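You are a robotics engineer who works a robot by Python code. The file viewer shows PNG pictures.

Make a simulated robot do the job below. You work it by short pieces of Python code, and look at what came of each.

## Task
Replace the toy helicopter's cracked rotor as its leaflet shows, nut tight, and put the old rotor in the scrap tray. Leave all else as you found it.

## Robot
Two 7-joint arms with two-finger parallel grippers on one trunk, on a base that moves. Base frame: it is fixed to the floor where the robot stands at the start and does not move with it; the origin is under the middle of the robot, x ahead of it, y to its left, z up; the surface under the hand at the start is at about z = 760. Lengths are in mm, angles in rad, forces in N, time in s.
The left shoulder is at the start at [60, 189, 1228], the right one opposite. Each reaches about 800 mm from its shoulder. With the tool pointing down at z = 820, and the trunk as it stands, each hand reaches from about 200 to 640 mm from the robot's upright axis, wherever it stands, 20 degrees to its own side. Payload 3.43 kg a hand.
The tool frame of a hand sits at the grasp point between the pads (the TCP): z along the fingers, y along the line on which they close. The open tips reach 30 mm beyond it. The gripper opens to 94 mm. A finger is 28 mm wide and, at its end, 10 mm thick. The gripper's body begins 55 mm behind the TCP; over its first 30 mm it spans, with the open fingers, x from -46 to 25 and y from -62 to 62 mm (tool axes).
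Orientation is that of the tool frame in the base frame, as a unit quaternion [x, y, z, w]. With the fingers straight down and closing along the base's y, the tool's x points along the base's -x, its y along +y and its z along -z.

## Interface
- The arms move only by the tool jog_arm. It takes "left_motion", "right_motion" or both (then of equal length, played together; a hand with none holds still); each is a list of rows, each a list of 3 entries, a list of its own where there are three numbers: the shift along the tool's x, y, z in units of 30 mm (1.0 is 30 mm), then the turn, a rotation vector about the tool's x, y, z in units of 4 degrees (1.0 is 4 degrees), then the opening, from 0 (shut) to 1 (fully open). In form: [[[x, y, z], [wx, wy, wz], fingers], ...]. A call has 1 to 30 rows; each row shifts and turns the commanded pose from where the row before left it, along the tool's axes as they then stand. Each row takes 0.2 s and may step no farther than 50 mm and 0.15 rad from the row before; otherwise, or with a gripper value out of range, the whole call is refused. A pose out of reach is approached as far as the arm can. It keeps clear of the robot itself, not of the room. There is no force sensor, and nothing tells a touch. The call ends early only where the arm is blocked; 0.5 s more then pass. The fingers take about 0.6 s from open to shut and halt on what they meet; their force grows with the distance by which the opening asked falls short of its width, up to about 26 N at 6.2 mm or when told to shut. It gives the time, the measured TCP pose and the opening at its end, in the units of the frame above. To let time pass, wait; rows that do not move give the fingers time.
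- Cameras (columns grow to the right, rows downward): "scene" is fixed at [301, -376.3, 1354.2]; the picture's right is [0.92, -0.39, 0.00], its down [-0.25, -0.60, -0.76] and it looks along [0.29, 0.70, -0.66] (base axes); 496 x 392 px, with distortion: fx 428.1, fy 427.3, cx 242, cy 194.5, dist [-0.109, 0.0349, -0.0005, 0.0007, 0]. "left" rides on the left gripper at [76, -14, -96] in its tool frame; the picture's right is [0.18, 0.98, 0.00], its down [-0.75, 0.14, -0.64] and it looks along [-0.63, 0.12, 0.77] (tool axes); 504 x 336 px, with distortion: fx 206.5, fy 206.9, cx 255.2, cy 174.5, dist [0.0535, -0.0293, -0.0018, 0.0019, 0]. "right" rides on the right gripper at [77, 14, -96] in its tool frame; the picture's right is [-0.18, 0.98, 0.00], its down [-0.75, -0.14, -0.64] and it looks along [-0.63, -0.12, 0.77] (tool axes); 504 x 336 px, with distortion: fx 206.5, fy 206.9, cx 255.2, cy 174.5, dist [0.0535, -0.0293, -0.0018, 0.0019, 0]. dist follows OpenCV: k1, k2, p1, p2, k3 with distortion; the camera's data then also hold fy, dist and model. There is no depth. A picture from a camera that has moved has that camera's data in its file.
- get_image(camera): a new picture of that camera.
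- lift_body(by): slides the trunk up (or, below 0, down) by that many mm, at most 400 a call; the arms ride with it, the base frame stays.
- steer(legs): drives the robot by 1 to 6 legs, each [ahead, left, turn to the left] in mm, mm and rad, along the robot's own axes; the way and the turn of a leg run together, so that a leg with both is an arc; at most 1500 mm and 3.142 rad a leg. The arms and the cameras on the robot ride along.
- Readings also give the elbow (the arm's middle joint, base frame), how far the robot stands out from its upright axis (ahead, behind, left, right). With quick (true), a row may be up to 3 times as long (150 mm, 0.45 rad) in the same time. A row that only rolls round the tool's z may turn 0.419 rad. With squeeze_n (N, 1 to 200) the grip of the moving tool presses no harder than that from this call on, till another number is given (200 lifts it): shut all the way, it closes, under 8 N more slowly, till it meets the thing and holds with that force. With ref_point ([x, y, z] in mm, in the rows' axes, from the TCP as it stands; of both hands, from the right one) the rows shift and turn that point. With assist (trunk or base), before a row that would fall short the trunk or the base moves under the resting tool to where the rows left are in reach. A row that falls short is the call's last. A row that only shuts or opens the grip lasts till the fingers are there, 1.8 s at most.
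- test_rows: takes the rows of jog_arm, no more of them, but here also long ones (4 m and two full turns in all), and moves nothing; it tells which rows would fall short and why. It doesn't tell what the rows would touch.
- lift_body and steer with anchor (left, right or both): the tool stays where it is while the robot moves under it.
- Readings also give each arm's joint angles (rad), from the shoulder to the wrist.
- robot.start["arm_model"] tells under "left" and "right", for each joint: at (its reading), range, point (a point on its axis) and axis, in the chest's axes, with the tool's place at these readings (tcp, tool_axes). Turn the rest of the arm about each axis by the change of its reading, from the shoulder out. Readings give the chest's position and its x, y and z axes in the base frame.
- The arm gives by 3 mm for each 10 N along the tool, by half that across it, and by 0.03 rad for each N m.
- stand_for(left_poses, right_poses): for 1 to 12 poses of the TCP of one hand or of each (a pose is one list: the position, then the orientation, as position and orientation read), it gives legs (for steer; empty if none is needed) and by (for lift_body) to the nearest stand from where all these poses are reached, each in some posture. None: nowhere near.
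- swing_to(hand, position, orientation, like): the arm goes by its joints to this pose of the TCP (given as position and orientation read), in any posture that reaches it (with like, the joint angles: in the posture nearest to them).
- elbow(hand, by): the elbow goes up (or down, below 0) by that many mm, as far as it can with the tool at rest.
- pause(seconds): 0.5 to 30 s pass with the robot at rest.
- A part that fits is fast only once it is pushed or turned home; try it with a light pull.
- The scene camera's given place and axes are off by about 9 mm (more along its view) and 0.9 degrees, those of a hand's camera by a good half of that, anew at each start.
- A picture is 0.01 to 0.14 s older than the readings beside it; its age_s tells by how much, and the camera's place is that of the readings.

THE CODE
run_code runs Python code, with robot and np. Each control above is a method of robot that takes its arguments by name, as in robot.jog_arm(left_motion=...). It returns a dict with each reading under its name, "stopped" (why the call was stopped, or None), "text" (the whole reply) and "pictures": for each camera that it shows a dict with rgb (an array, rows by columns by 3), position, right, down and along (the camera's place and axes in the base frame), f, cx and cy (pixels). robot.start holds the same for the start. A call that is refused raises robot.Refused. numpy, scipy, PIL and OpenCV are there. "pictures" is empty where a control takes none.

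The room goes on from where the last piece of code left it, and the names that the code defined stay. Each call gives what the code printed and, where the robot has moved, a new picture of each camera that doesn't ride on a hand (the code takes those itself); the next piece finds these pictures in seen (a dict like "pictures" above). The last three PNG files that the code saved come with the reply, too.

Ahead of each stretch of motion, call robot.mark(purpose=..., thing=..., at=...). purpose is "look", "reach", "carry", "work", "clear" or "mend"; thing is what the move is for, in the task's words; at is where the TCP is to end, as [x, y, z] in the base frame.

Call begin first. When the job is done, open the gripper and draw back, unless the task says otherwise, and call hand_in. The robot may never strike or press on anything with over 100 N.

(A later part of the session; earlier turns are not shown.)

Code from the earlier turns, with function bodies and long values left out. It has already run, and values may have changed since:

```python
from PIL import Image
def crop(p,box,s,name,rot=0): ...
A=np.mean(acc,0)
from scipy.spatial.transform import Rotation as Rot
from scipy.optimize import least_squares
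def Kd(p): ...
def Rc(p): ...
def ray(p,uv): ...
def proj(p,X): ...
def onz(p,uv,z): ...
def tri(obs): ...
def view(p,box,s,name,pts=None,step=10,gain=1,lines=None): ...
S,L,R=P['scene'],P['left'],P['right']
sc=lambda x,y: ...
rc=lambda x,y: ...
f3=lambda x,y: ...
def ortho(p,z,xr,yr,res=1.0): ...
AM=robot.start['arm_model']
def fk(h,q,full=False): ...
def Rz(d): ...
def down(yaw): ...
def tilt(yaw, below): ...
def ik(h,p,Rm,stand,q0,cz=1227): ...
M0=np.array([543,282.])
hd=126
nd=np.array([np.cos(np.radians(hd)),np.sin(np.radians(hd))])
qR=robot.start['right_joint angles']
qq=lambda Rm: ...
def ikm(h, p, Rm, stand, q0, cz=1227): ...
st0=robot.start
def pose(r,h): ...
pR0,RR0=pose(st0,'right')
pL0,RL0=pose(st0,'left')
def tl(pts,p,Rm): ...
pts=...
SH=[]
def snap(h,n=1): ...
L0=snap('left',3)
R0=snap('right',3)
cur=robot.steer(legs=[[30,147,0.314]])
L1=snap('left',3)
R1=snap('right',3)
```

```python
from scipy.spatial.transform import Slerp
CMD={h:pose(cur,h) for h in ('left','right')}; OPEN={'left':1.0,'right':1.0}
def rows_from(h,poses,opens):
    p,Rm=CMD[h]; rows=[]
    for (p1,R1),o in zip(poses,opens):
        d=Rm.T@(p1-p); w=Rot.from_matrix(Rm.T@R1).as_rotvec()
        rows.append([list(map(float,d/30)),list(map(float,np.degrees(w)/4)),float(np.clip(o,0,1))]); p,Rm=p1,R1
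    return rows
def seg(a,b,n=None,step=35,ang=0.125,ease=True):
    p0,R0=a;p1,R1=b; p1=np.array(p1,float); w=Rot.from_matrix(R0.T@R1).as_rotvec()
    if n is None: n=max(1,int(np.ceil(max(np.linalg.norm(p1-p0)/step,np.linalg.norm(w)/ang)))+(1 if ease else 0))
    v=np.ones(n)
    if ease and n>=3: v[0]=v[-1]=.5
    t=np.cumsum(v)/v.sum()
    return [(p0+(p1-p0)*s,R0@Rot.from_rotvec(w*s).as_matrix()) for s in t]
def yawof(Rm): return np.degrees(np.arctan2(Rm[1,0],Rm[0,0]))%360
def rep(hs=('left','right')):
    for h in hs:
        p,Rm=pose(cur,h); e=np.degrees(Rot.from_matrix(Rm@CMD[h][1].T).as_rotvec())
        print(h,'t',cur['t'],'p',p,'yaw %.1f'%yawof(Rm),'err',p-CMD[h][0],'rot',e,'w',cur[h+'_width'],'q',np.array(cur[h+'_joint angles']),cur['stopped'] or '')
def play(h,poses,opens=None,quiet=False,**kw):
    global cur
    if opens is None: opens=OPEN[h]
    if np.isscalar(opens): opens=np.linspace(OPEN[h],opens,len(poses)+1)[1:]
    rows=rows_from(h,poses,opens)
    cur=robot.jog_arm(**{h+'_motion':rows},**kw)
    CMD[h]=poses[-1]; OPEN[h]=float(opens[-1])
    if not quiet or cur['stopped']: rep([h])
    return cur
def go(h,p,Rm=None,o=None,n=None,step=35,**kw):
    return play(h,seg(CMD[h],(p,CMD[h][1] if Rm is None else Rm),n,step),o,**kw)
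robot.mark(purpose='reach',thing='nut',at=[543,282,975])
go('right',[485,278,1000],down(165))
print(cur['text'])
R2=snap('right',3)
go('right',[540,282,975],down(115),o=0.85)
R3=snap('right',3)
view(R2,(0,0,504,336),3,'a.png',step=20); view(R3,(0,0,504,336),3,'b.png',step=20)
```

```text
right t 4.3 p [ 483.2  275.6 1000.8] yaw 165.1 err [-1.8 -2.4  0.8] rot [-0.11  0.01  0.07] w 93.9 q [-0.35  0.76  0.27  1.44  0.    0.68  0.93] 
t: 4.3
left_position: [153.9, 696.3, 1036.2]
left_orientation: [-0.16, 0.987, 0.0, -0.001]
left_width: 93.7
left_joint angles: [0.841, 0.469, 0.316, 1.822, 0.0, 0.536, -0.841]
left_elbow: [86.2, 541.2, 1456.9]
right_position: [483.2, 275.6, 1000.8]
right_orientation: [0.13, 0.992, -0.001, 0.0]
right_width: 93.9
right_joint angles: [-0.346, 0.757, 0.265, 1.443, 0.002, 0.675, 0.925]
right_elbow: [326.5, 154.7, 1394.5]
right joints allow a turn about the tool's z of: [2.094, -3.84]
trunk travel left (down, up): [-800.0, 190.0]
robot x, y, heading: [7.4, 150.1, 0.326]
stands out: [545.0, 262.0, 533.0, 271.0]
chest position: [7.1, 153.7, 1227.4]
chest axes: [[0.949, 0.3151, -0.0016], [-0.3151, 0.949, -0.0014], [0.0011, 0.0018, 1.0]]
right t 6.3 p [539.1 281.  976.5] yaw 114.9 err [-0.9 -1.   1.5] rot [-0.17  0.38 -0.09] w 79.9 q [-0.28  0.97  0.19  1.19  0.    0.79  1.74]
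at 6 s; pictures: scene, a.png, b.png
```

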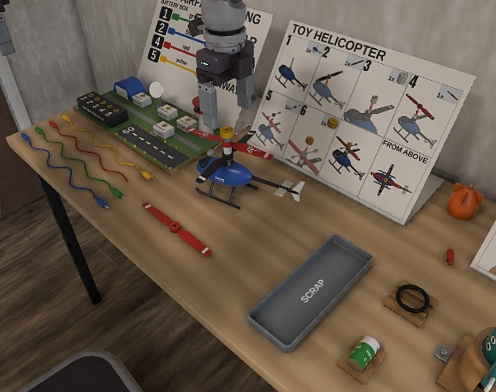

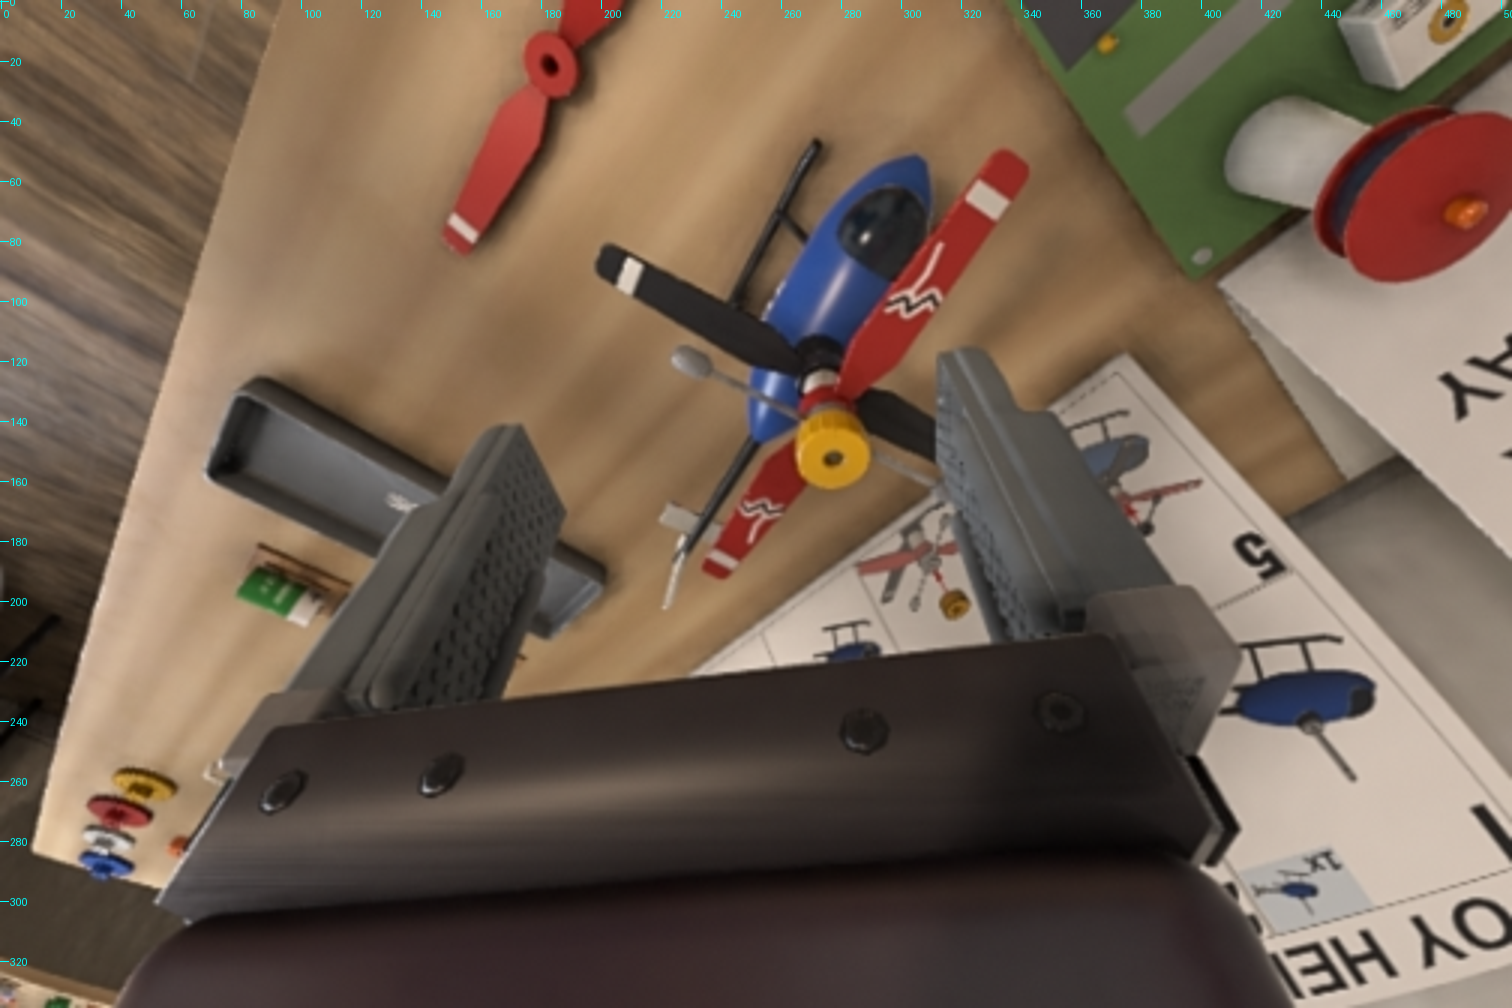

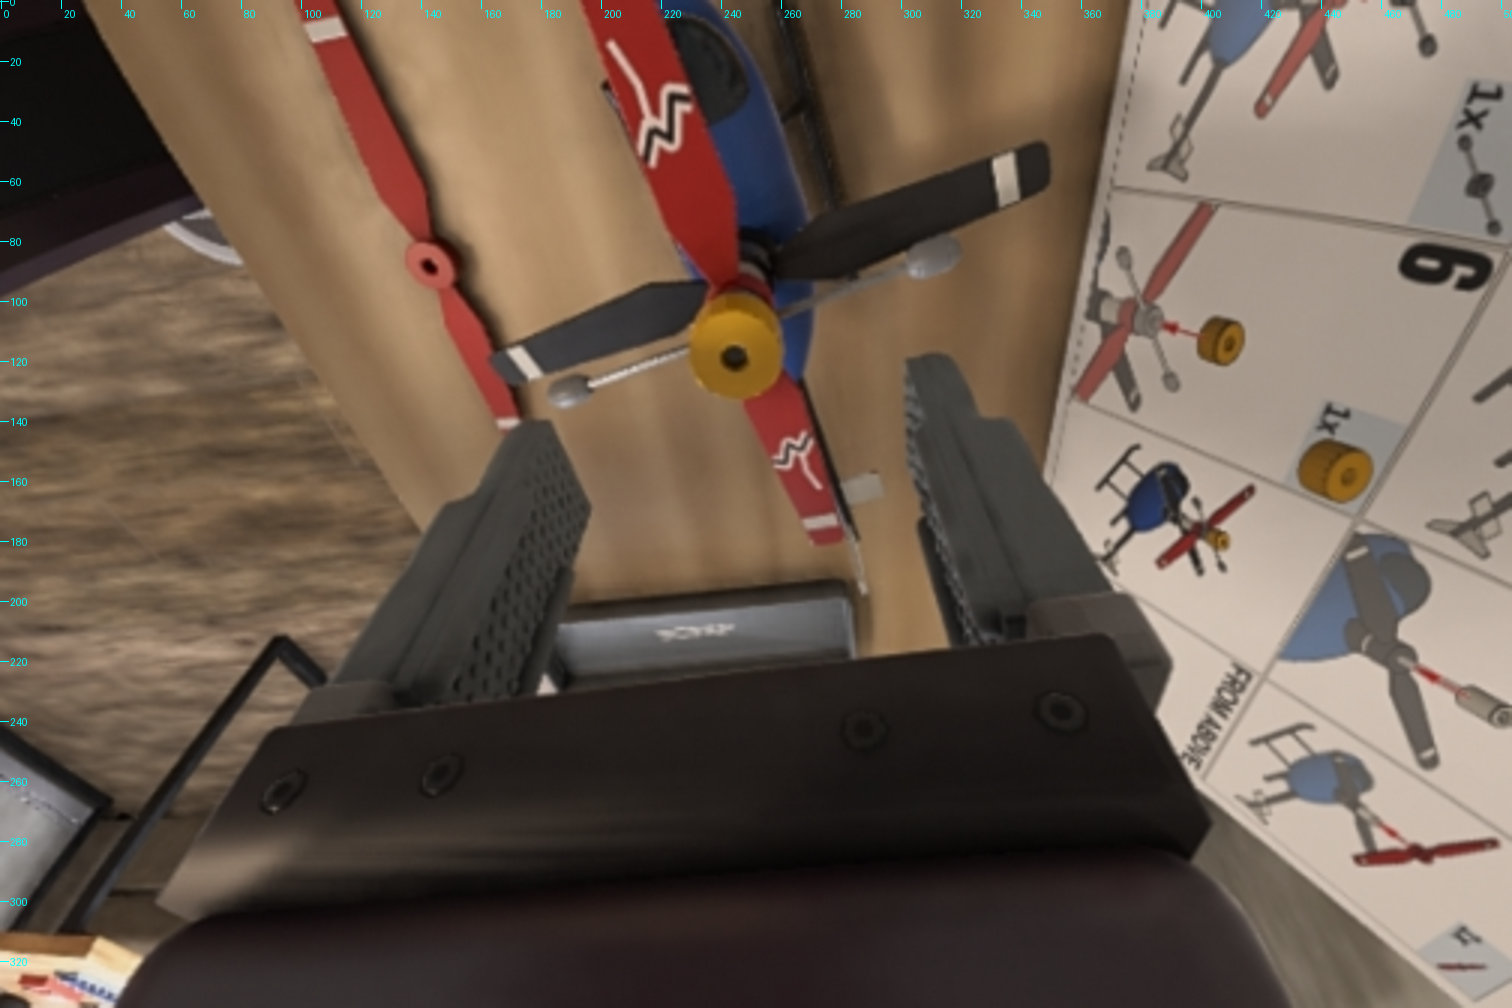

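```python
S1=snap('scene',4)
for p in (R0,R1,R2,R3,L0,L1):
    print(p['id'],p['tR'].T@(p['position']-p['tp']),(p['tR'].T@Rc(p)).ravel().round(3).tolist())
def cen(p,uv,r,kind):
    # sub-pixel centroid of a bright / dark blob
    im=p['rgb'].astype(float); u,v=uv
    for it in range(3):
        U,V=np.meshgrid(np.arange(int(u-r-1),int(u+r+2)),np.arange(int(v-r-1),int(v+r+2)))
        ok=((U-u)**2+(V-v)**2<=r*r)&(U>=0)&(V>=0)&(U<im.shape[1])&(V<im.shape[0]); U,V=U[ok],V[ok]; c=im[V,U]
        g=c[:,2] if kind=='w' else -c[:,0]
        lo=np.percentile(g,35) ; hi=g.max(); th=lo+(hi-lo)*.45
        w=np.clip((g-th)/(hi-th)*3,0,1); u,v=(w*U).sum()/w.sum(),(w*V).sum()/w.sum()
    return (u,v)
W_=lambda p,uv,r=7:(p,cen(p,uv,r,'w')); D_=lambda p,uv,r=4:(p,cen(p,uv,r,'d'))
OBS={
'nut':[D_(R0,rc(448,413),3),D_(R2,f3(833,459),5),D_(R3,f3(735,356),7),D_(S1,sc(517,193),2.5)],
'ballN':[(R1,f3(607,617)),(R2,f3(692,361)),(R3,f3(571,392)),(S1,sc(355,425))],
'ballF':[(R3,f3(933,257)),(S1,sc(675,140)),(R0,rc(422,345))],
'blkN':[W_(R0,rc(835,902),9),W_(R1,f3(588,527),5),W_(R2,f3(630,275),8),W_(R3,f3(524,362),8),W_(L0,f3(250,452),5),W_(S1,sc(272,682),5)],
'blkF':[W_(R3,f3(1006,177),11),(S1,sc(762,232))],
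'redN':[W_(R1,f3(812,617),5),W_(R2,f3(987,200),10),(S1,sc(165,198))],
'redT':[W_(R2,f3(723,560),6),W_(R3,f3(821,521),7),W_(S1,sc(912,455),4)],
'sp':[D_(R0,(373,79.3),4),D_(R1,f3(595,334),3.5),D_(R2,f3(550,64),5),D_(R3,f3(429,266),4),D_(L0,(93.8,85.6),4),D_(S1,(174,226),2.5)],
'spA':[W_(R0,f3(952,329)),W_(R1,f3(459,365)),W_(R2,f3(462,229)),W_(L0,f3(153,290)),W_(S1,f3(617,753),5)],
'spB':[W_(R0,f3(1315,127),8),W_(R1,f3(745,292)),W_(R3,f3(327,28),9),W_(L0,f3(433,222)),W_(S1,(147,208),4)],
'scr1':[(R0,f3(1470,259)),(R1,f3(884,437)),(L0,f3(611,386)),(L1,f3(112,374))],
'scr2':[(R0,f3(1459,484)),(R1,f3(914,616)),(R2,f3(1202,257)),(L0,f3(687,577))],
'j5':[(R1,f3(1390,416)),(L0,f3(1064,379)),(L1,f3(552,494))],
'j4':[(R1,f3(1457,403)),(L0,f3(1125,367)),(L1,f3(601,498))],
'j1':[(L0,f3(1314,330)),(L1,f3(745,510))],
'st1':[(R0,rc(838,1072)),(R1,f3(701,476)),(R2,f3(779,212)),(S1,sc(345,852))],
'st2':[(R0,rc(1050,925)),(R1,f3(640,501)),(S1,sc(548,932))],
'skf':[(R0,rc(660,1162)),(R1,f3(741,460)),(R2,f3(817,146)),(S1,sc(214,784))],
'leafc':[(R2,f3(1127,353)),(L0,f3(643,599)),(R1,f3(857,637))],
}
NOM={h:(p['tR'].T@(p['position']-p['tp']),p['tR'].T@Rc(p)) for h,p in (('left',L0),('right',R0))}
NOM={'left':(np.array([76,-14,-96.]),NOM['left'][1]),'right':(np.array([77,14,-96.]),NOM['right'][1])}
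CAL={h:np.zeros(6) for h in ('left','right','scene')}
def cam(p,cal=None,dp=None):
    cal=cal or CAL; h=p['h']; c=cal[h]; q=dict(p)
    if h=='scene': pos=p['position']+c[:3]; Rm=Rot.from_rotvec(c[3:]).as_matrix()@Rc(p)
    else:
        tp,tR=p['tp'],Rc(p)@NOM[h][1].T
        d=p.get('dp',np.zeros(6)) if dp is None else dp
        tp=tp+d[:3]; tR=Rot.from_rotvec(d[3:]).as_matrix()@tR
        pos=tp+tR@(NOM[h][0]+c[:3]); Rm=tR@Rot.from_rotvec(c[3:]).as_matrix()@NOM[h][1]
    q['position']=pos; q['right'],q['down'],q['along']=Rm.T; return q
def tcam(h,cal=None):  # camera in the tool frame
    cal=cal or CAL; c=cal[h]; q=dict(L0 if h=='left' else R0); q['position']=NOM[h][0]+c[:3]
    q['right'],q['down'],q['along']=(Rot.from_rotvec(c[3:]).as_matrix()@NOM[h][1]).T; return q
FING={'right':[((14,-47,30),(173.2,141.3)),((-14,-47,30),(188.3,170.8)),((14,47,30),(312,117)),((-14,47,30),(312,152.8))],
      'left':[((14,-47,30),(175.3,108.8)),((-14,-47,30),(177.5,145.8)),((14,47,30),(320.8,134.5)),((-14,47,30),(307.5,165.8))]}
def BA(OBS,fs=1.0,verbose=True):
    names=list(OBS); ids=sorted({p['id'] for o in OBS.values() for p,_ in o if p['h']!='scene'})
    X0=np.array([tri([(cam(p),uv) for p,uv in OBS[n]])[0] for n in names])
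    hs=['left','right','scene']
    def un(x): return {h:x[6*i:6*i+6] for i,h in enumerate(hs)},x[18:18+6*len(ids)].reshape(-1,6),x[18+6*len(ids):].reshape(-1,3)
    def f(x,detail=False):
        cal,dps,X=un(x); r=[]; cs={}
        for n,Xi in zip(names,X):
            e=[]
            for p,uv in OBS[n]:
                if p['id'] not in cs: cs[p['id']]=cam(p,cal,dps[ids.index(p['id'])] if p['h']!='scene' else None)
                e.append(proj(cs[p['id']],Xi)[0]-uv)
            r+=list(np.ravel(e)/0.4)
            if detail: print(n,Xi,np.linalg.norm(e,axis=1))
        for h in FING:
            e=proj(tcam(h,cal),[a for a,b in FING[h]])-np.array([b for a,b in FING[h]]); r+=list(e.ravel()/fs)
            if detail: print(h,e.ravel())
        for h in hs: k=1.7 if h=='scene' else 1; r+=list(cal[h][:3]/(4*k))+list(cal[h][3:]/(0.007*k))
        r+=list((dps/np.array([.6,.6,.6,.002,.002,.002])).ravel())
        return np.array(r)
    s=least_squares(f,np.r_[np.concatenate([CAL[h] for h in hs]),np.zeros(6*len(ids)),X0.ravel()],loss='soft_l1',f_scale=2,x_scale='jac')
    cal,dps,X=un(s.x); CAL.update(cal)
    for i,d in zip(ids,dps): SH[i]['dp']=d
    if verbose:
        f(s.x,True)
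        for h in hs: print(h,cal[h][:3],np.degrees(cal[h][3:]))
        for i,d in zip(ids,dps): print(i,d[:3],np.degrees(d[3:]))
    return dict(zip(names,X))
PT=BA(OBS)
```

```text
2 [ 78.6   15.9  -97.64] [-0.184, -0.755, -0.63, 0.983, -0.14, -0.12, 0.003, -0.641, 0.768]
4 [ 76.25  13.69 -98.8 ] [-0.185, -0.755, -0.629, 0.983, -0.142, -0.118, 0.0, -0.64, 0.768]
5 [ 77.09  15.36 -97.65] [-0.186, -0.755, -0.629, 0.983, -0.143, -0.119, -0.0, -0.64, 0.768]
6 [ 77.    14.43 -97.7 ] [-0.181, -0.754, -0.632, 0.983, -0.139, -0.116, -0.001, -0.642, 0.767]
1 [ 77.22 -11.75 -96.25] [0.182, -0.753, -0.632, 0.983, 0.139, 0.117, -0.0, -0.643, 0.766]
3 [ 76.46 -14.73 -95.55] [0.183, -0.753, -0.632, 0.983, 0.141, 0.116, 0.002, -0.643, 0.766]
nut [536.98 284.72 911.52] [0.06 0.2  0.13 0.37]
ballN [490.43 251.49 892.83] [0.16 0.28 0.24 0.18]
ballF [583.85 318.3  893.54] [0.05 0.66 0.44]
blkN [465.53 234.73 853.77] [1.01 0.2  0.16 0.32 0.1  0.21]
blkF [608.78 335.3  853.01] [0.17 0.4 ]
redN [487.41 356.56 883.37] [0.18 0.02 0.21]
redT [586.42 213.41 884.05] [0.83 0.28 1.06]
sp [397.38 223.32 767.97] [0.19 0.2  0.16 0.03 0.13 0.18]
spA [430.76 142.79 763.69] [0.01 0.04 0.14 0.15 0.1 ]
spB [364.06 303.86 763.88] [0.14 0.12 0.12 0.1  0.26]
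scr1 [438.76 400.53 769.22] [0.04 0.13 0.2  0.19]
scr2 [596.99 466.73 770.08] [0.8  0.35 0.28 0.47]
j5 [371.86 662.43 797.94] [0.1  0.08 0.22]
j4 [358.97 691.83 798.61] [0.11 0.18 0.14]
j1 [321.51 780.39 798.6 ] [0.1  0.12]
st1 [490.91 287.04 759.81] [0.49 0.74 0.33 0.39]
st2 [521.01 247.36 759.38] [0.34 0.44 0.05]
skf [471.96 313.9  765.06] [0.11 0.27 0.19 0.21]
leafc [640.27 432.54 761.15] [0.39 0.43 0.2 ]
right [-0.13 -1.23  0.5   0.4  -0.2   0.13 -0.18  0.54]
left [ 0.22 -0.52  0.43  1.24 -0.11 -0.85 -1.35  0.71]
left [-3.64  4.38  1.96] [-0.38  0.41 -0.28]
right [-0.11  8.11  1.28] [-0.01 -0.23 -0.34]
scene [-0.31 10.14 -7.55] [ 0.46  1.26 -0.43]
1 [-0.01  0.21  0.27] [ 0.03 -0.01 -0.03]
2 [-0.49  0.57 -0.28] [ 0.09 -0.    0.06]
3 [-0.2   0.01 -0.25] [-0.01  0.06  0.04]
4 [ 0.07 -0.63  0.2 ] [-0.05 -0.03 -0.07]
5 [ 0.27 -0.09 -0.07] [-0.05  0.05  0.07]
6 [ 0.34 -0.15  0.19] [-0.02 -0.03 -0.02]
at 6 s; pictures: none, as the robot has not moved
```

```python
M=np.array([537.1,284.9]); hd=125.7
nd=np.array([np.cos(np.radians(hd)),np.sin(np.radians(hd)),0]); ld=np.array([nd[1],-nd[0],0])
H=lambda s,l,z: np.r_[M,0]+s*nd+l*ld+np.array([0,0,z])
for n in ('st1','st2','skf','blkN','blkF','redN','redT','ballN','ballF'): d=PT[n]-H(0,0,0); print(n,round(d@nd,1),round(d@ld,1),round(d[2],1))
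X,e=tri([(cam(R0),rc(385,1050)),(cam(R1),f3(795,520)),(cam(R2),f3(917,156)),(cam(S1),sc(214,562))]); d=X-H(0,0,0); print('nose',d@nd,d@ld,d[2],e)
X,e=tri([(cam(R1),f3(832,610)),(cam(R2),f3(1018,158)),(cam(S1),sc(108,192))]); d=X-H(0,0,0); print('red tip',d@nd,d@ld,d[2],e)
def ring(s,a,b,zc): return np.array([H(s,a*np.cos(t),zc+b*np.sin(t)) for t in np.linspace(0,2*np.pi,40)])
prof=[(-50,12,13,808),(-25,21,24,806),(0,24,27,805),(20,24,27,804),(40,21,24,802),(60,15,17,799),(75,7,8,796)]
ims=[]
for p,box in ((R0,(365,110,475,220)),(R1,(180,140,290,250)),(R2,(225,40,335,150)),(S1,(175,115,285,225))):
    view(p,box,7,'t.png',lines=[proj(cam(p),ring(*a)) for a in prof],gain=1.3); ims.append(np.array(Image.open('t.png')))
Image.fromarray(np.vstack([np.hstack(ims[:2]),np.hstack(ims[2:])])).save('a.png')
import os; os.remove('t.png')
```

```text
st1 28.7 -36.3 759.8
st2 -21.1 -35.0 759.4
skf 61.6 -36.0 765.1
blkN 1.0 -87.4 853.8
blkF -0.9 87.6 853.0
redN 87.2 1.5 883.4
redT -86.8 -1.7 884.0
ballN 0.1 -57.4 892.8
ballF -0.2 57.5 893.5
nose 82.06248412241504 -1.391038038642423 797.0535583574589 [0.7, 2.4, 0.6, 2.4]
red tip 100.40619452483082 1.273817035044584 881.7417646934254 [0.6, 1.1, 1.6]
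at 6 s; pictures: a.png
```

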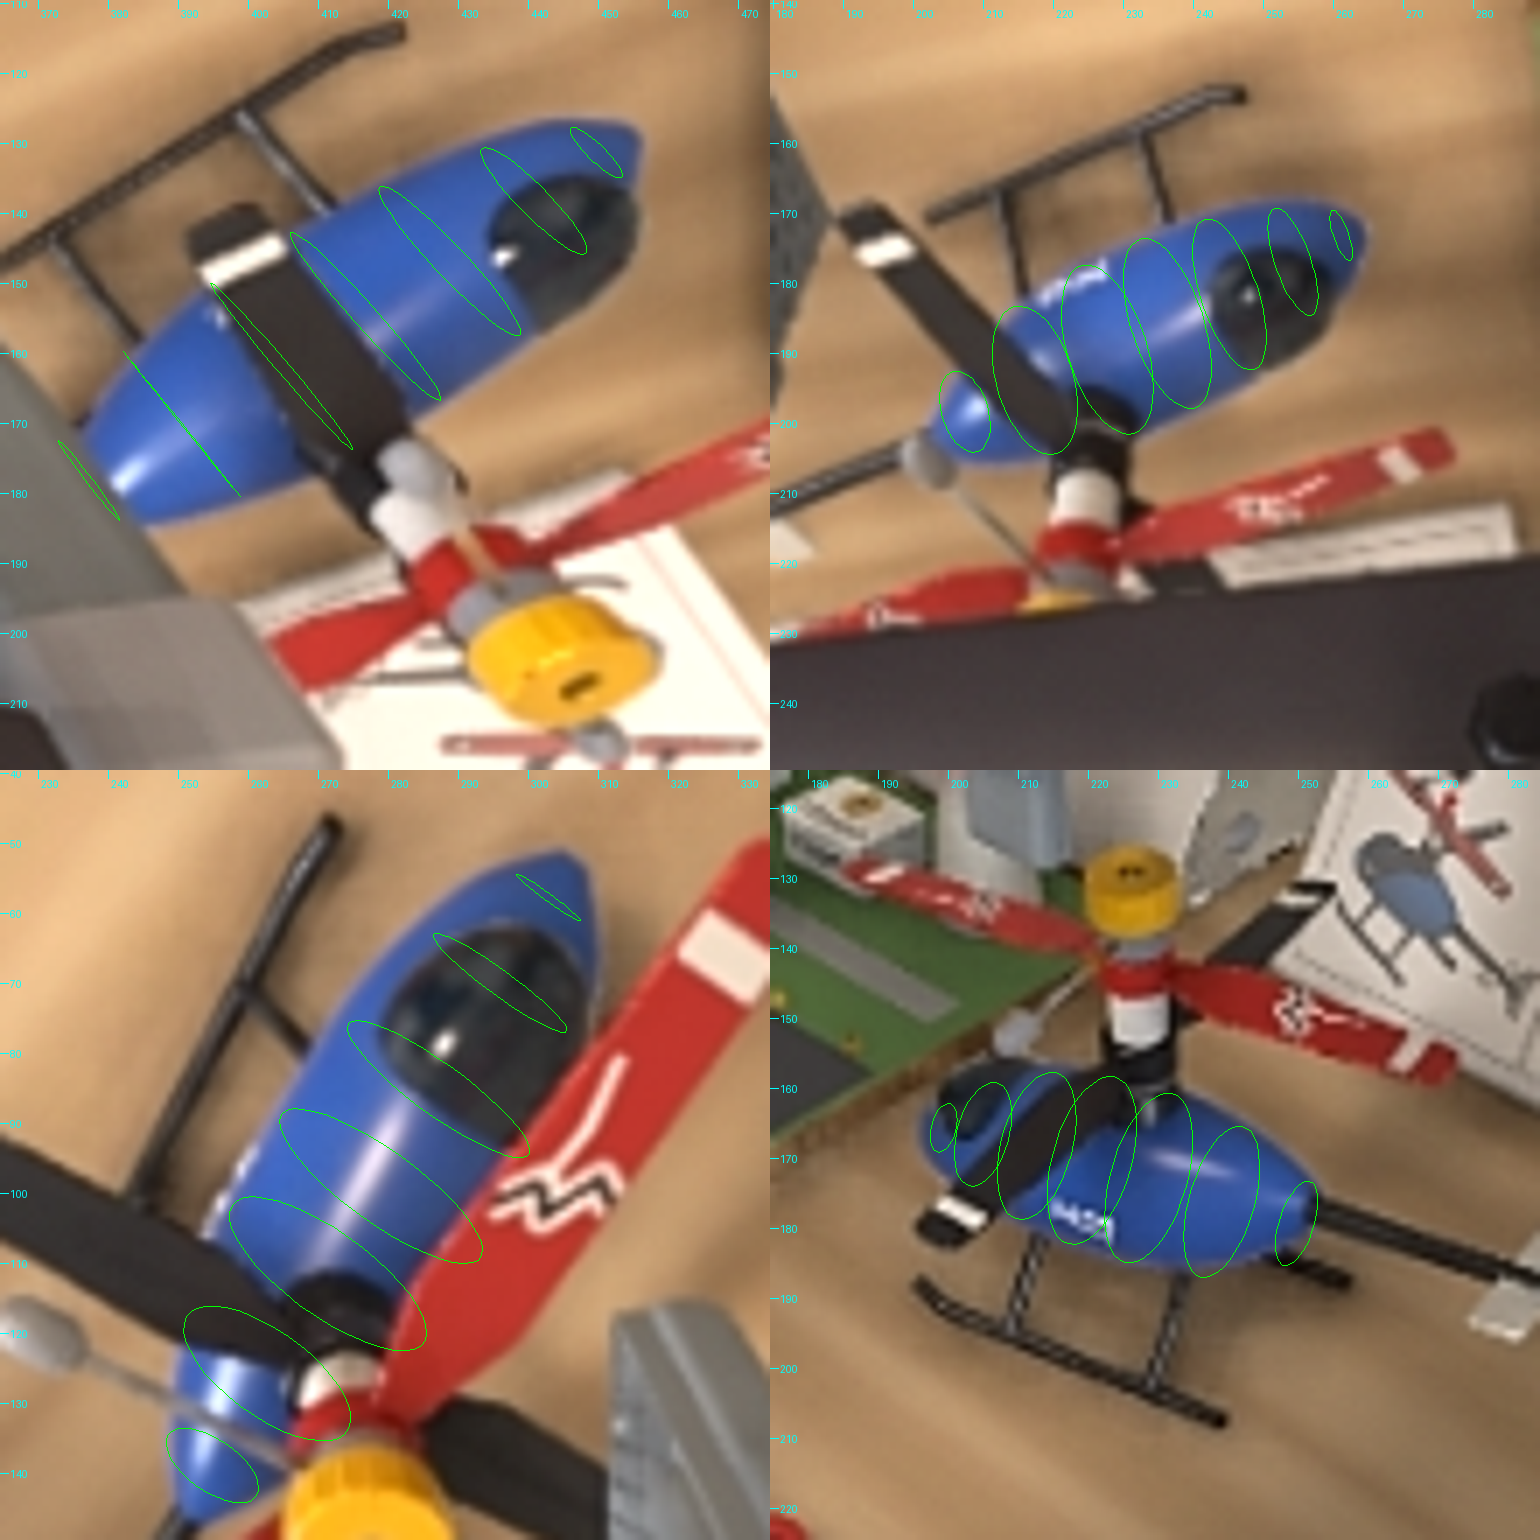

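```python
hf=126.3
nf=np.array([np.cos(np.radians(hf)),np.sin(np.radians(hf)),0])
HF=lambda s,z: np.r_[M,0]+s*nf+np.array([0,0,z])
RH=tilt(hf-180,18); pH=HF(58,811); pPre=HF(160,875)
stand=(6.8,153.4,18.4)
qh,e,m=ikm('left',pH,RH,stand,[0.2,1.2,0.5,1.2,-1.5,-1.2,-2.5]); print(qh,e,m)
qp,e,m=ikm('left',pPre,RH,stand,qh); print(qp,e,m)
def world(h,q):
    a,b,pts=fk(h,q,True); B=Rz(stand[2]); o=np.array([stand[0],stand[1],1227])
    return B@a+o,B@b,pts@B.T+o
q0=np.array(cur['left_joint angles'])
for t in np.linspace(0,1,11):
    a,b,pts=world('left',q0+(qp-q0)*t)
    hull=tl([[x,y,z] for x,y,z in [(14,57,30),(-14,57,30),(14,-57,30),(-14,-57,30),(-46,62,-55),(-46,-62,-55),(100,-14,-100)]],a,b)
    print(round(t,1),'tcp',a,'minz',hull[:,2].min().round(),'maxx',hull[:,0].max().round(),'wrist',pts[5],'cam',hull[-1])
print(tri([(cam(R1),f3(1296,600)),(cam(S1),(156,89))]))
```

```text
[ 0.03  1.56  0.71  0.42 -1.46 -1.17 -2.66] 0.0 0.34
[ 0.28  1.13  1.14  0.42 -1.68 -1.28 -2.67] 0.0 0.34
0.0 tcp [ 153.04  694.85 1037.89] minz 1008.0 maxx 216.0 wrist [ 152.82  694.31 1242.89] cam [  62.49  649.75 1137.71]
0.1 tcp [ 186.32  740.47 1013.87] minz 974.0 maxx 235.0 wrist [ 180.5   702.38 1215.22] cam [  82.83  715.35 1107.97]
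0.2 tcp [233.32 773.12 993.74] minz 945.0 maxx 295.0 wrist [ 207.71  705.21 1185.47] cam [ 125.67  773.68 1086.52]
0.3 tcp [289.94 787.64 976.23] minz 921.0 maxx 349.0 wrist [ 233.66  702.83 1154.18] cam [ 188.15  814.   1071.84]
0.4 tcp [350.19 780.76 960.15] minz 902.0 maxx 416.0 wrist [ 257.59  695.39 1121.9 ] cam [ 262.62  827.89 1061.66]
0.5 tcp [406.97 751.64 944.57] minz 886.0 maxx 471.0 wrist [ 278.8   683.22 1089.19] cam [ 338.09  811.39 1053.58]
0.6 tcp [453.17 702.18 929.02] minz 874.0 maxx 512.0 wrist [ 296.67  666.78 1056.62] cam [ 402.7   766.01 1045.54]
0.7 tcp [482.67 636.82 913.56] minz 864.0 maxx 527.0 wrist [ 310.72  646.64 1024.75] cam [ 446.3   698.55 1036.29]
0.8 tcp [491.3  561.96 898.72] minz 857.0 maxx 534.0 wrist [320.58 623.46 994.1 ] cam [ 462.75  619.6  1025.44]
0.9 tcp [477.45 485.12 885.45] minz 853.0 maxx 536.0 wrist [326.02 597.99 965.17] cam [ 451.12  541.12 1013.38]
1.0 tcp [442.38 413.85 875.  ] minz 848.0 maxx 508.0 wrist [326.98 570.97 938.41] cam [ 415.65  473.88 1001.01]
(array([485.38, 668.24, 830.02]), [0.8, 0.8])
at 6 s; pictures: none, as the robot has not moved
```

```python
pPre=np.array([380,435,925.])
qp,e,m=ikm('left',pPre,RH,stand,qp); print(qp,e,m)
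for t in np.linspace(0,1,6):
    a,b,pts=world('left',q0+(qp-q0)*t)
    hull=tl([[x,y,z] for x,y,z in [(14,57,30),(-14,57,30),(14,-57,30),(-14,-57,30),(-46,62,-55),(-46,-62,-55),(100,-14,-100)]],a,b)
    print(round(t,1),'tcp',a,'minz',hull[:,2].min().round(),'maxx',hull[:,0].max().round())
robot.mark(purpose='reach',thing='toy helicopter',at=[float(v) for v in pH])
cur=robot.swing_to(hand='left',position=[float(v) for v in pPre],orientation=[float(v) for v in qq(RH)],like=[float(v) for v in qp])
CMD['left']=(pPre,RH); rep()
L2=snap('left',3); view(L2,(0,0,504,336),3,'a.png',step=20,lines=[proj(cam(L2),ring(*a)) for a in prof])
```

```text
[ 0.43  0.77  1.36  0.64 -1.79 -1.32 -2.76] 0.0 0.24
0.0 tcp [ 153.04  694.85 1037.89] minz 1008.0 maxx 216.0
0.2 tcp [ 213.    765.67 1001.05] minz 953.0 maxx 276.0
0.4 tcp [310.77 773.4  975.46] minz 918.0 maxx 377.0
0.6 tcp [399.24 701.29 952.8 ] minz 899.0 maxx 459.0
0.8 tcp [429.38 571.48 933.38] minz 892.0 maxx 472.0
1.0 tcp [380. 435. 925.] minz 898.0 maxx 445.0
left t 9.5 p [380.6 434.6 924.3] yaw 305.9 err [ 0.6 -0.4 -0.7] rot [ 0.05 -0.04 -0.21] w 93.7 q [ 0.43  0.77  1.35  0.67 -1.79 -1.32 -2.78] 
right t 9.5 p [539.3 281.3 976.8] yaw 115.2 err [-0.7 -0.7  1.8] rot [-0.13  0.22  0.16] w 79.9 q [-0.29  1.07 -0.03  1.34  0.    0.77  1.74]
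at 9 s; pictures: scene, a.png
```

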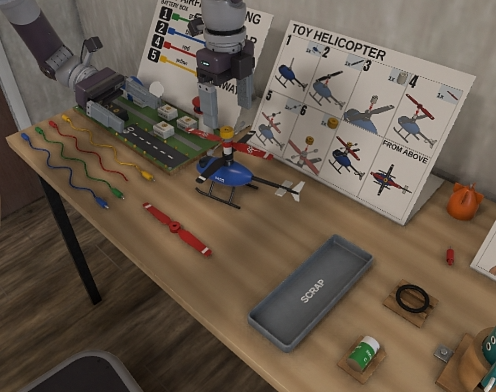

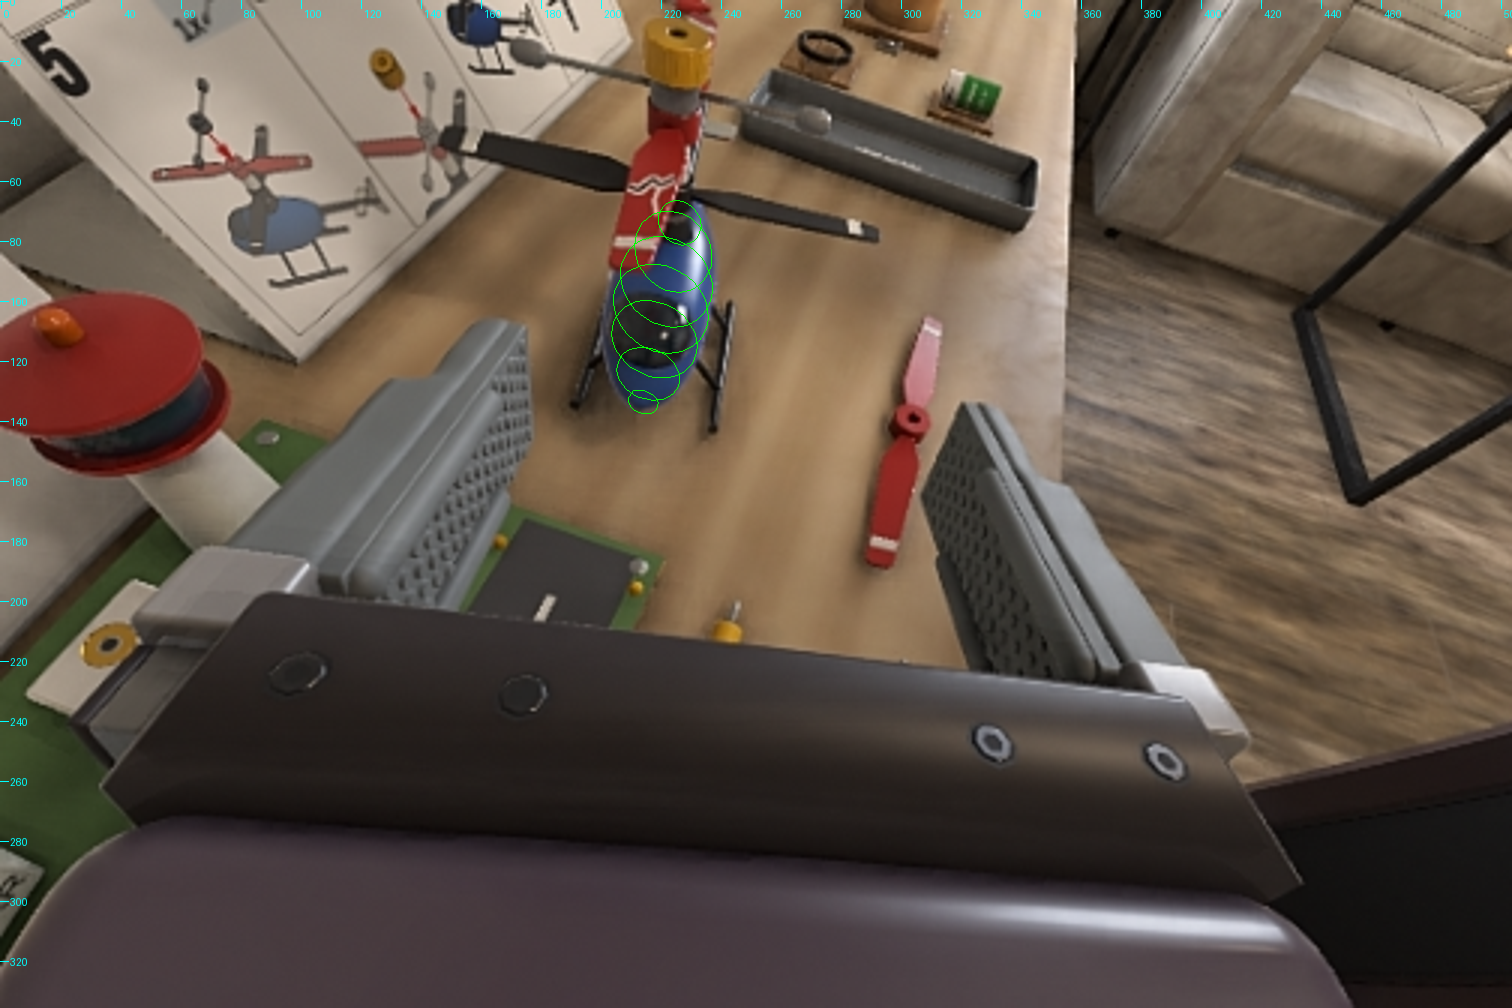

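```python
OBS['nut'].append(D_(L2,f3(677,33),4)); OBS['ballN'].append((L2,f3(813,120))); OBS['ballF'].append((L2,f3(529,52)))
OBS['blkN'].append(W_(L2,f3(855,227),4)); OBS['blkF'].append(W_(L2,f3(470,141),5)); OBS['redN'].append(W_(L2,f3(634,243),9))
OBS['sp'].append(D_(L2,f3(913,417),3)); OBS['spB'].append(W_(L2,f3(883,543),6)); OBS['scr1'].append((L2,f3(639,566))); OBS['scr2'].append((L2,f3(268,437)))
OBS['skf'].append((L2,f3(713,429))); OBS['st1'].append((L2,f3(720,384))); OBS['leafc'].append((L2,f3(298,364)))
OBS['skf2']=[(L2,f3(574,404)),(L0,f3(545,486)),(L1,f3(54,452))]
PT=BA(OBS)
for n in ('nut','st1','st2','skf','skf2'): d=PT[n]-H(0,0,0); print(n,round(d@nd,1),round(d@ld,1),round(d[2],1))
```

```text
nut [537.18 284.63 912.68] [0.18 0.16 0.06 0.4  0.1 ]
ballN [490.86 251.61 894.21] [0.37 0.38 0.08 0.14 0.53]
ballF [583.82 317.95 894.77] [0.08 0.48 0.63 0.17]
blkN [466.09 234.73 854.7 ] [1.05 0.19 0.18 0.35 0.05 0.17 0.09]
blkF [608.38 334.74 855.5 ] [0.22 0.48 0.24]
redN [487.19 355.94 884.99] [0.33 0.41 0.23 0.59]
redT [586.38 213.52 885.52] [0.78 0.3  1.18]
sp [398.35 223.36 768.74] [0.19 0.2  0.24 0.21 0.2  0.15 0.15]
spA [431.74 142.94 764.57] [0.03 0.08 0.15 0.14 0.05]
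spB [365.15 303.77 764.47] [0.18 0.11 0.26 0.09 0.32 0.12]
scr1 [440.16 400.61 769.87] [0.13 0.15 0.12 0.38 0.37]
scr2 [598.88 467.37 770.44] [0.75 0.29 0.25 0.75 0.32]
j5 [373.   662.65 798.51] [0.12 0.11 0.27]
j4 [360.12 692.1  799.16] [0.12 0.22 0.19]
j1 [322.66 780.79 799.08] [0.16 0.2 ]
st1 [491.5  286.43 762.52] [0.83 0.95 0.38 0.21 1.6 ]
st2 [521.78 247.33 760.81] [0.32 0.48 0.08]
skf [472.88 313.81 766.13] [0.09 0.27 0.18 0.31 0.08]
leafc [642.42 432.95 760.22] [0.51 0.56 0.31 0.65]
skf2 [533.99 354.77 763.74] [0.26 0.37 0.14]
right [-0.12 -1.52  0.56  0.07 -0.2  -0.3  -0.18  0.08]
left [ 0.35 -0.75  0.62  0.88 -0.25 -1.22 -1.47  0.22]
left [-3.06  4.31  1.88] [-0.44  0.13 -0.25]
right [0.11 8.03 1.32] [-0.05 -0.41 -0.31]
scene [-0.68 10.36 -8.57] [ 0.51  1.02 -0.33]
1 [0.04 0.17 0.3 ] [ 0.01  0.02 -0.02]
2 [-0.4   0.89 -0.32] [ 0.06 -0.02  0.06]
3 [-0.28 -0.05 -0.32] [-0.04  0.07  0.04]
4 [ 0.35 -0.82  0.31] [-0.09 -0.04 -0.05]
5 [ 0.29 -0.23  0.19] [-0.03  0.01  0.11]
6 [ 0.44 -0.39  0.25] [ 0.02 -0.06 -0.09]
8 [-0.44  0.4  -0.35] [ 0.07  0.05 -0.04]
nut -0.3 -0.1 912.7
st1 27.9 -36.1 762.5
st2 -21.6 -34.4 760.8
skf 61.0 -35.3 766.1
skf2 58.6 38.2 763.7
at 9 s; pictures: none, as the robot has not moved
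```

```python
M=np.array([537.2,284.7]); hf=125.2; nf=np.array([np.cos(np.radians(hf)),np.sin(np.radians(hf)),0])
RH=tilt(hf-180,18); pH=HF(58,812)
def bez(P,R0,R1,n):
    P=[np.array(p,float) for p in P]; ts=np.linspace(0,1,200); 
    def ev(t):
        Q=P
        while len(Q)>1: Q=[a+(b-a)*t for a,b in zip(Q[:-1],Q[1:])]
        return Q[0]
    C=np.array([ev(t) for t in ts]); Ls=np.r_[0,np.cumsum(np.linalg.norm(np.diff(C,axis=0),axis=1))]
    v=np.ones(n); v[0]=v[-1]=.45; s=np.cumsum(v)/v.sum(); w=Rot.from_matrix(R0.T@R1).as_rotvec()
    return [(ev(np.interp(k*Ls[-1],Ls,ts)),R0@Rot.from_rotvec(w*k).as_matrix()) for k in s]
def play2(pl,ol,pr,orr,**kw):
    global cur
    ol=np.linspace(OPEN['left'],ol,len(pl)+1)[1:]; orr=np.linspace(OPEN['right'],orr,len(pr)+1)[1:]
    cur=robot.jog_arm(left_motion=rows_from('left',pl,ol),right_motion=rows_from('right',pr,orr),**kw)
    CMD['left']=pl[-1];CMD['right']=pr[-1];OPEN['left']=float(ol[-1]);OPEN['right']=float(orr[-1]); rep()
p1=pH-RH[:,2]*32
pl=bez([CMD['left'][0],HF(175,880),p1-RH[:,2]*45,p1],CMD['left'][1],RH,10)
pr=seg(CMD['right'],(np.r_[M+[.7,.7],953],down(54)),10)
print(robot.test_rows(left_motion=rows_from('left',pl+[(pH,RH)],[.8]*11))['text'])
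robot.mark(purpose='reach',thing='toy helicopter and nut',at=[float(v) for v in p1])
play2(pl,0.78,pr,0.6)
L3=snap('left',3); R4=snap('right',3)
view(L3,(0,0,504,336),3,'a.png',step=20,lines=[proj(cam(L3),ring(*a)) for a in prof]+[proj(cam(L3),[HF(s,803) for s in range(-40,120,10)])])
view(R4,(0,0,504,336),3,'b.png',step=20,pts=proj(cam(R4),[PT[k] for k in PT]))
```

```text
every row is in reach
left t 11.8 p [487.9 357.8 821.9] yaw 304.8 err [1.68 0.84 0.01] rot [ 0.06 -0.04 -0.25] w 73.1 q [ 0.1   1.47  0.87  0.3  -1.56 -1.21 -2.62] 
right t 11.8 p [539.1 283.1 956.7] yaw 54.1 err [ 1.2 -2.3  3.7] rot [-0.15  0.05  0.1 ] w 56.2 q [-0.29  1.1   0.    1.3  -0.    0.74  2.81]
at 12 s; pictures: scene, a.png, b.png
```

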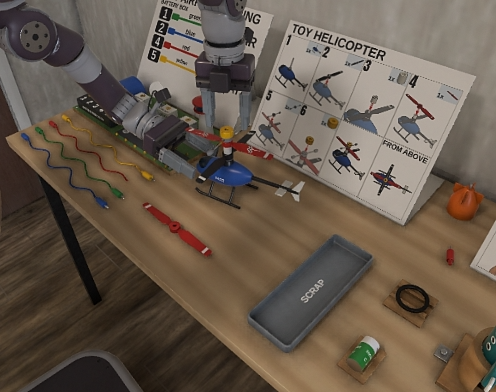

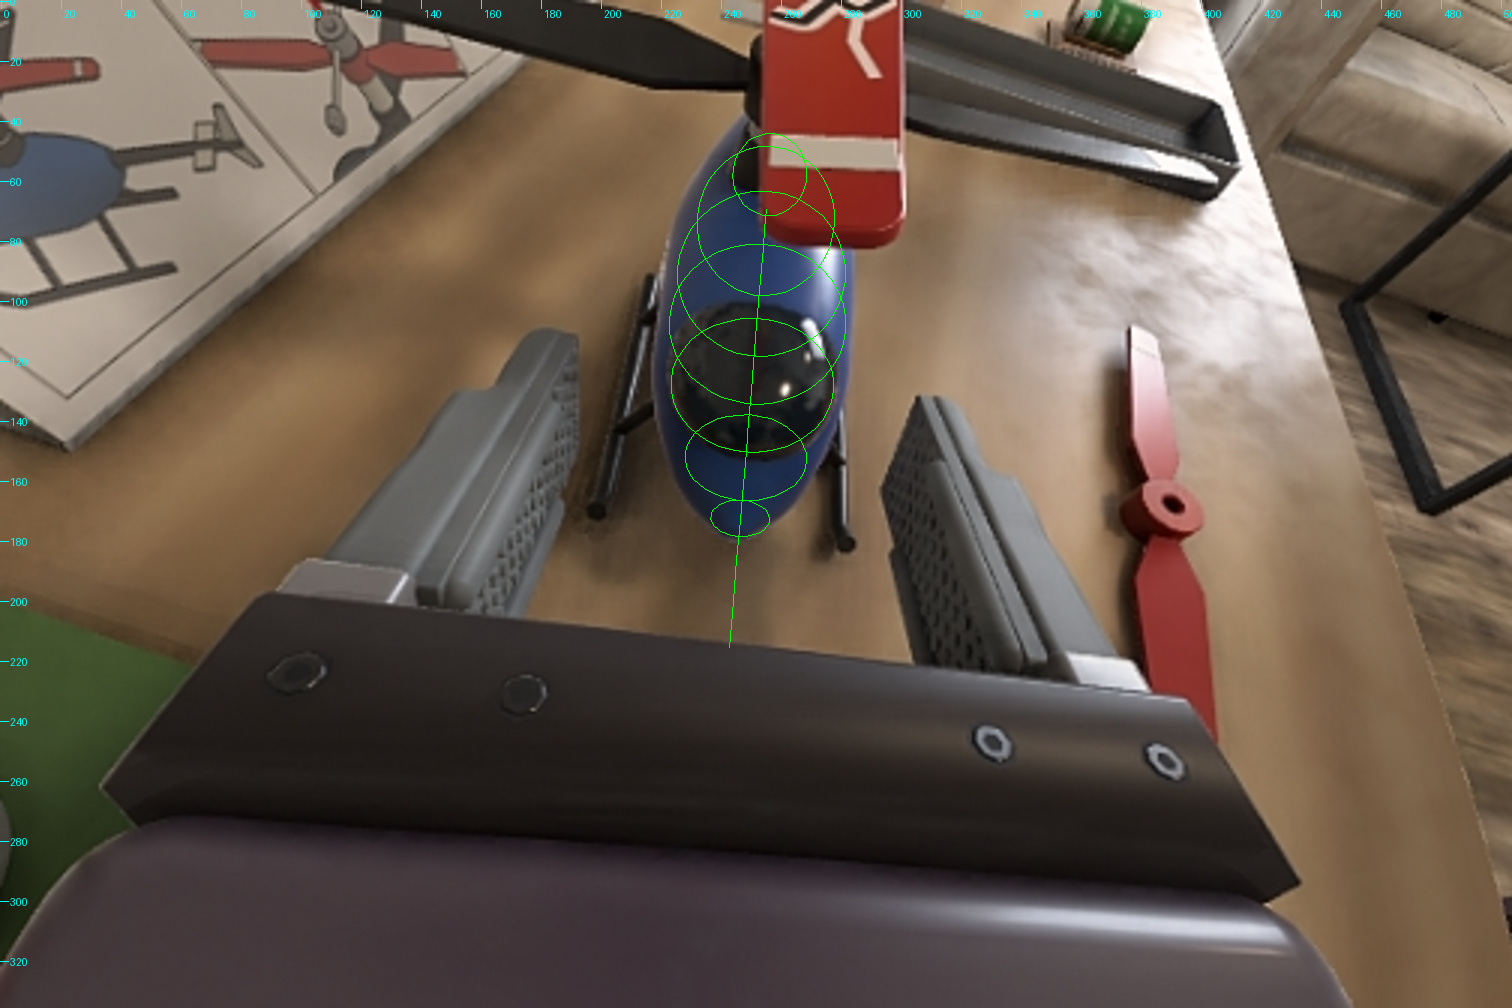

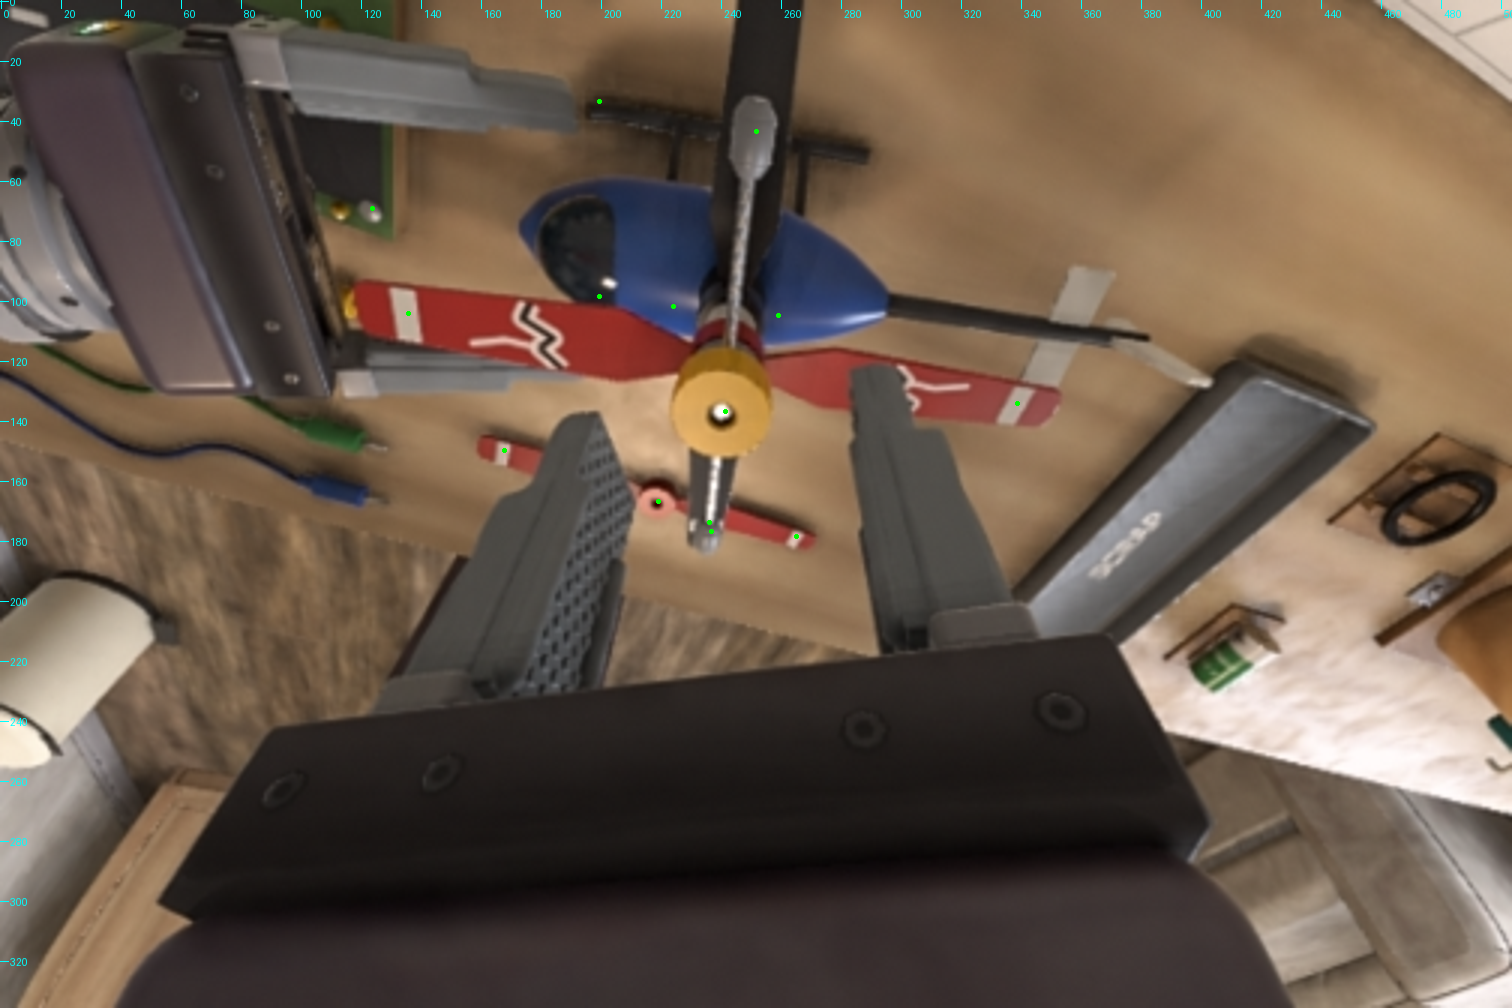

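```python
for p in SH:
    if p['h']!='scene': print(p['id'],p['h'],p['tp'],p['position']-(p['tp']+p['tR']@NOM[p['h']][0]),np.degrees(Rot.from_matrix(Rc(p)@NOM[p['h']][1].T@p['tR'].T).as_rotvec()))
for i in range(3):
    r=robot.get_image(camera='right'); print(r['pictures']['right']['position'],r['taken'])
print(r['text'])
view(R4,(210,100,280,165),16,'a.png',step=5,gain=1.2)
view(R3,(212,80,282,145),16,'b.png',step=5,gain=1.5)
view(R2,(245,108,315,173),16,'c.png',step=5,gain=1.2)
```

```text
1 left [ 313.   469.4 1035.2] [-1.22  2.25  0.25] [-0. -0.  0.]
2 right [ 348.8   42.7 1011. ] [-1.59  1.9   1.65] [ 0.  0. -0.]
3 left [ 154.   696.2 1036.4] [-0.2  -0.84 -0.45] [-0.11 -0.03  0.02]
4 right [ 321.   303.  1010.1] [ 0.81 -0.05  2.8 ] [ 0.12  0.1  -0.03]
5 right [ 483.2  275.6 1000.8] [0.27 1.34 1.65] [ 0.18  0.   -0.09]
6 right [539.1 281.  976.5] [0.4  0.19 1.69] [-0.03 -0.2   0.17]
8 left [380.6 434.6 924.3] [ 0.21  0.23 -0.78] [-0.16 -0.04  0.16]
9 left [487.9 357.8 821.9] [-1.76  0.3  -1.59] [-0.22  0.04  0.18]
10 right [539.1 283.1 956.7] [-0.07  0.67  1.  ] [-0.24 -0.    0.02]
[ 595.6  338.2 1053.5] 
[ 595.6  338.2 1053.5] 
[ 595.6  338.2 1053.5] 
taken
at 12 s; pictures: a.png, b.png, c.png
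```

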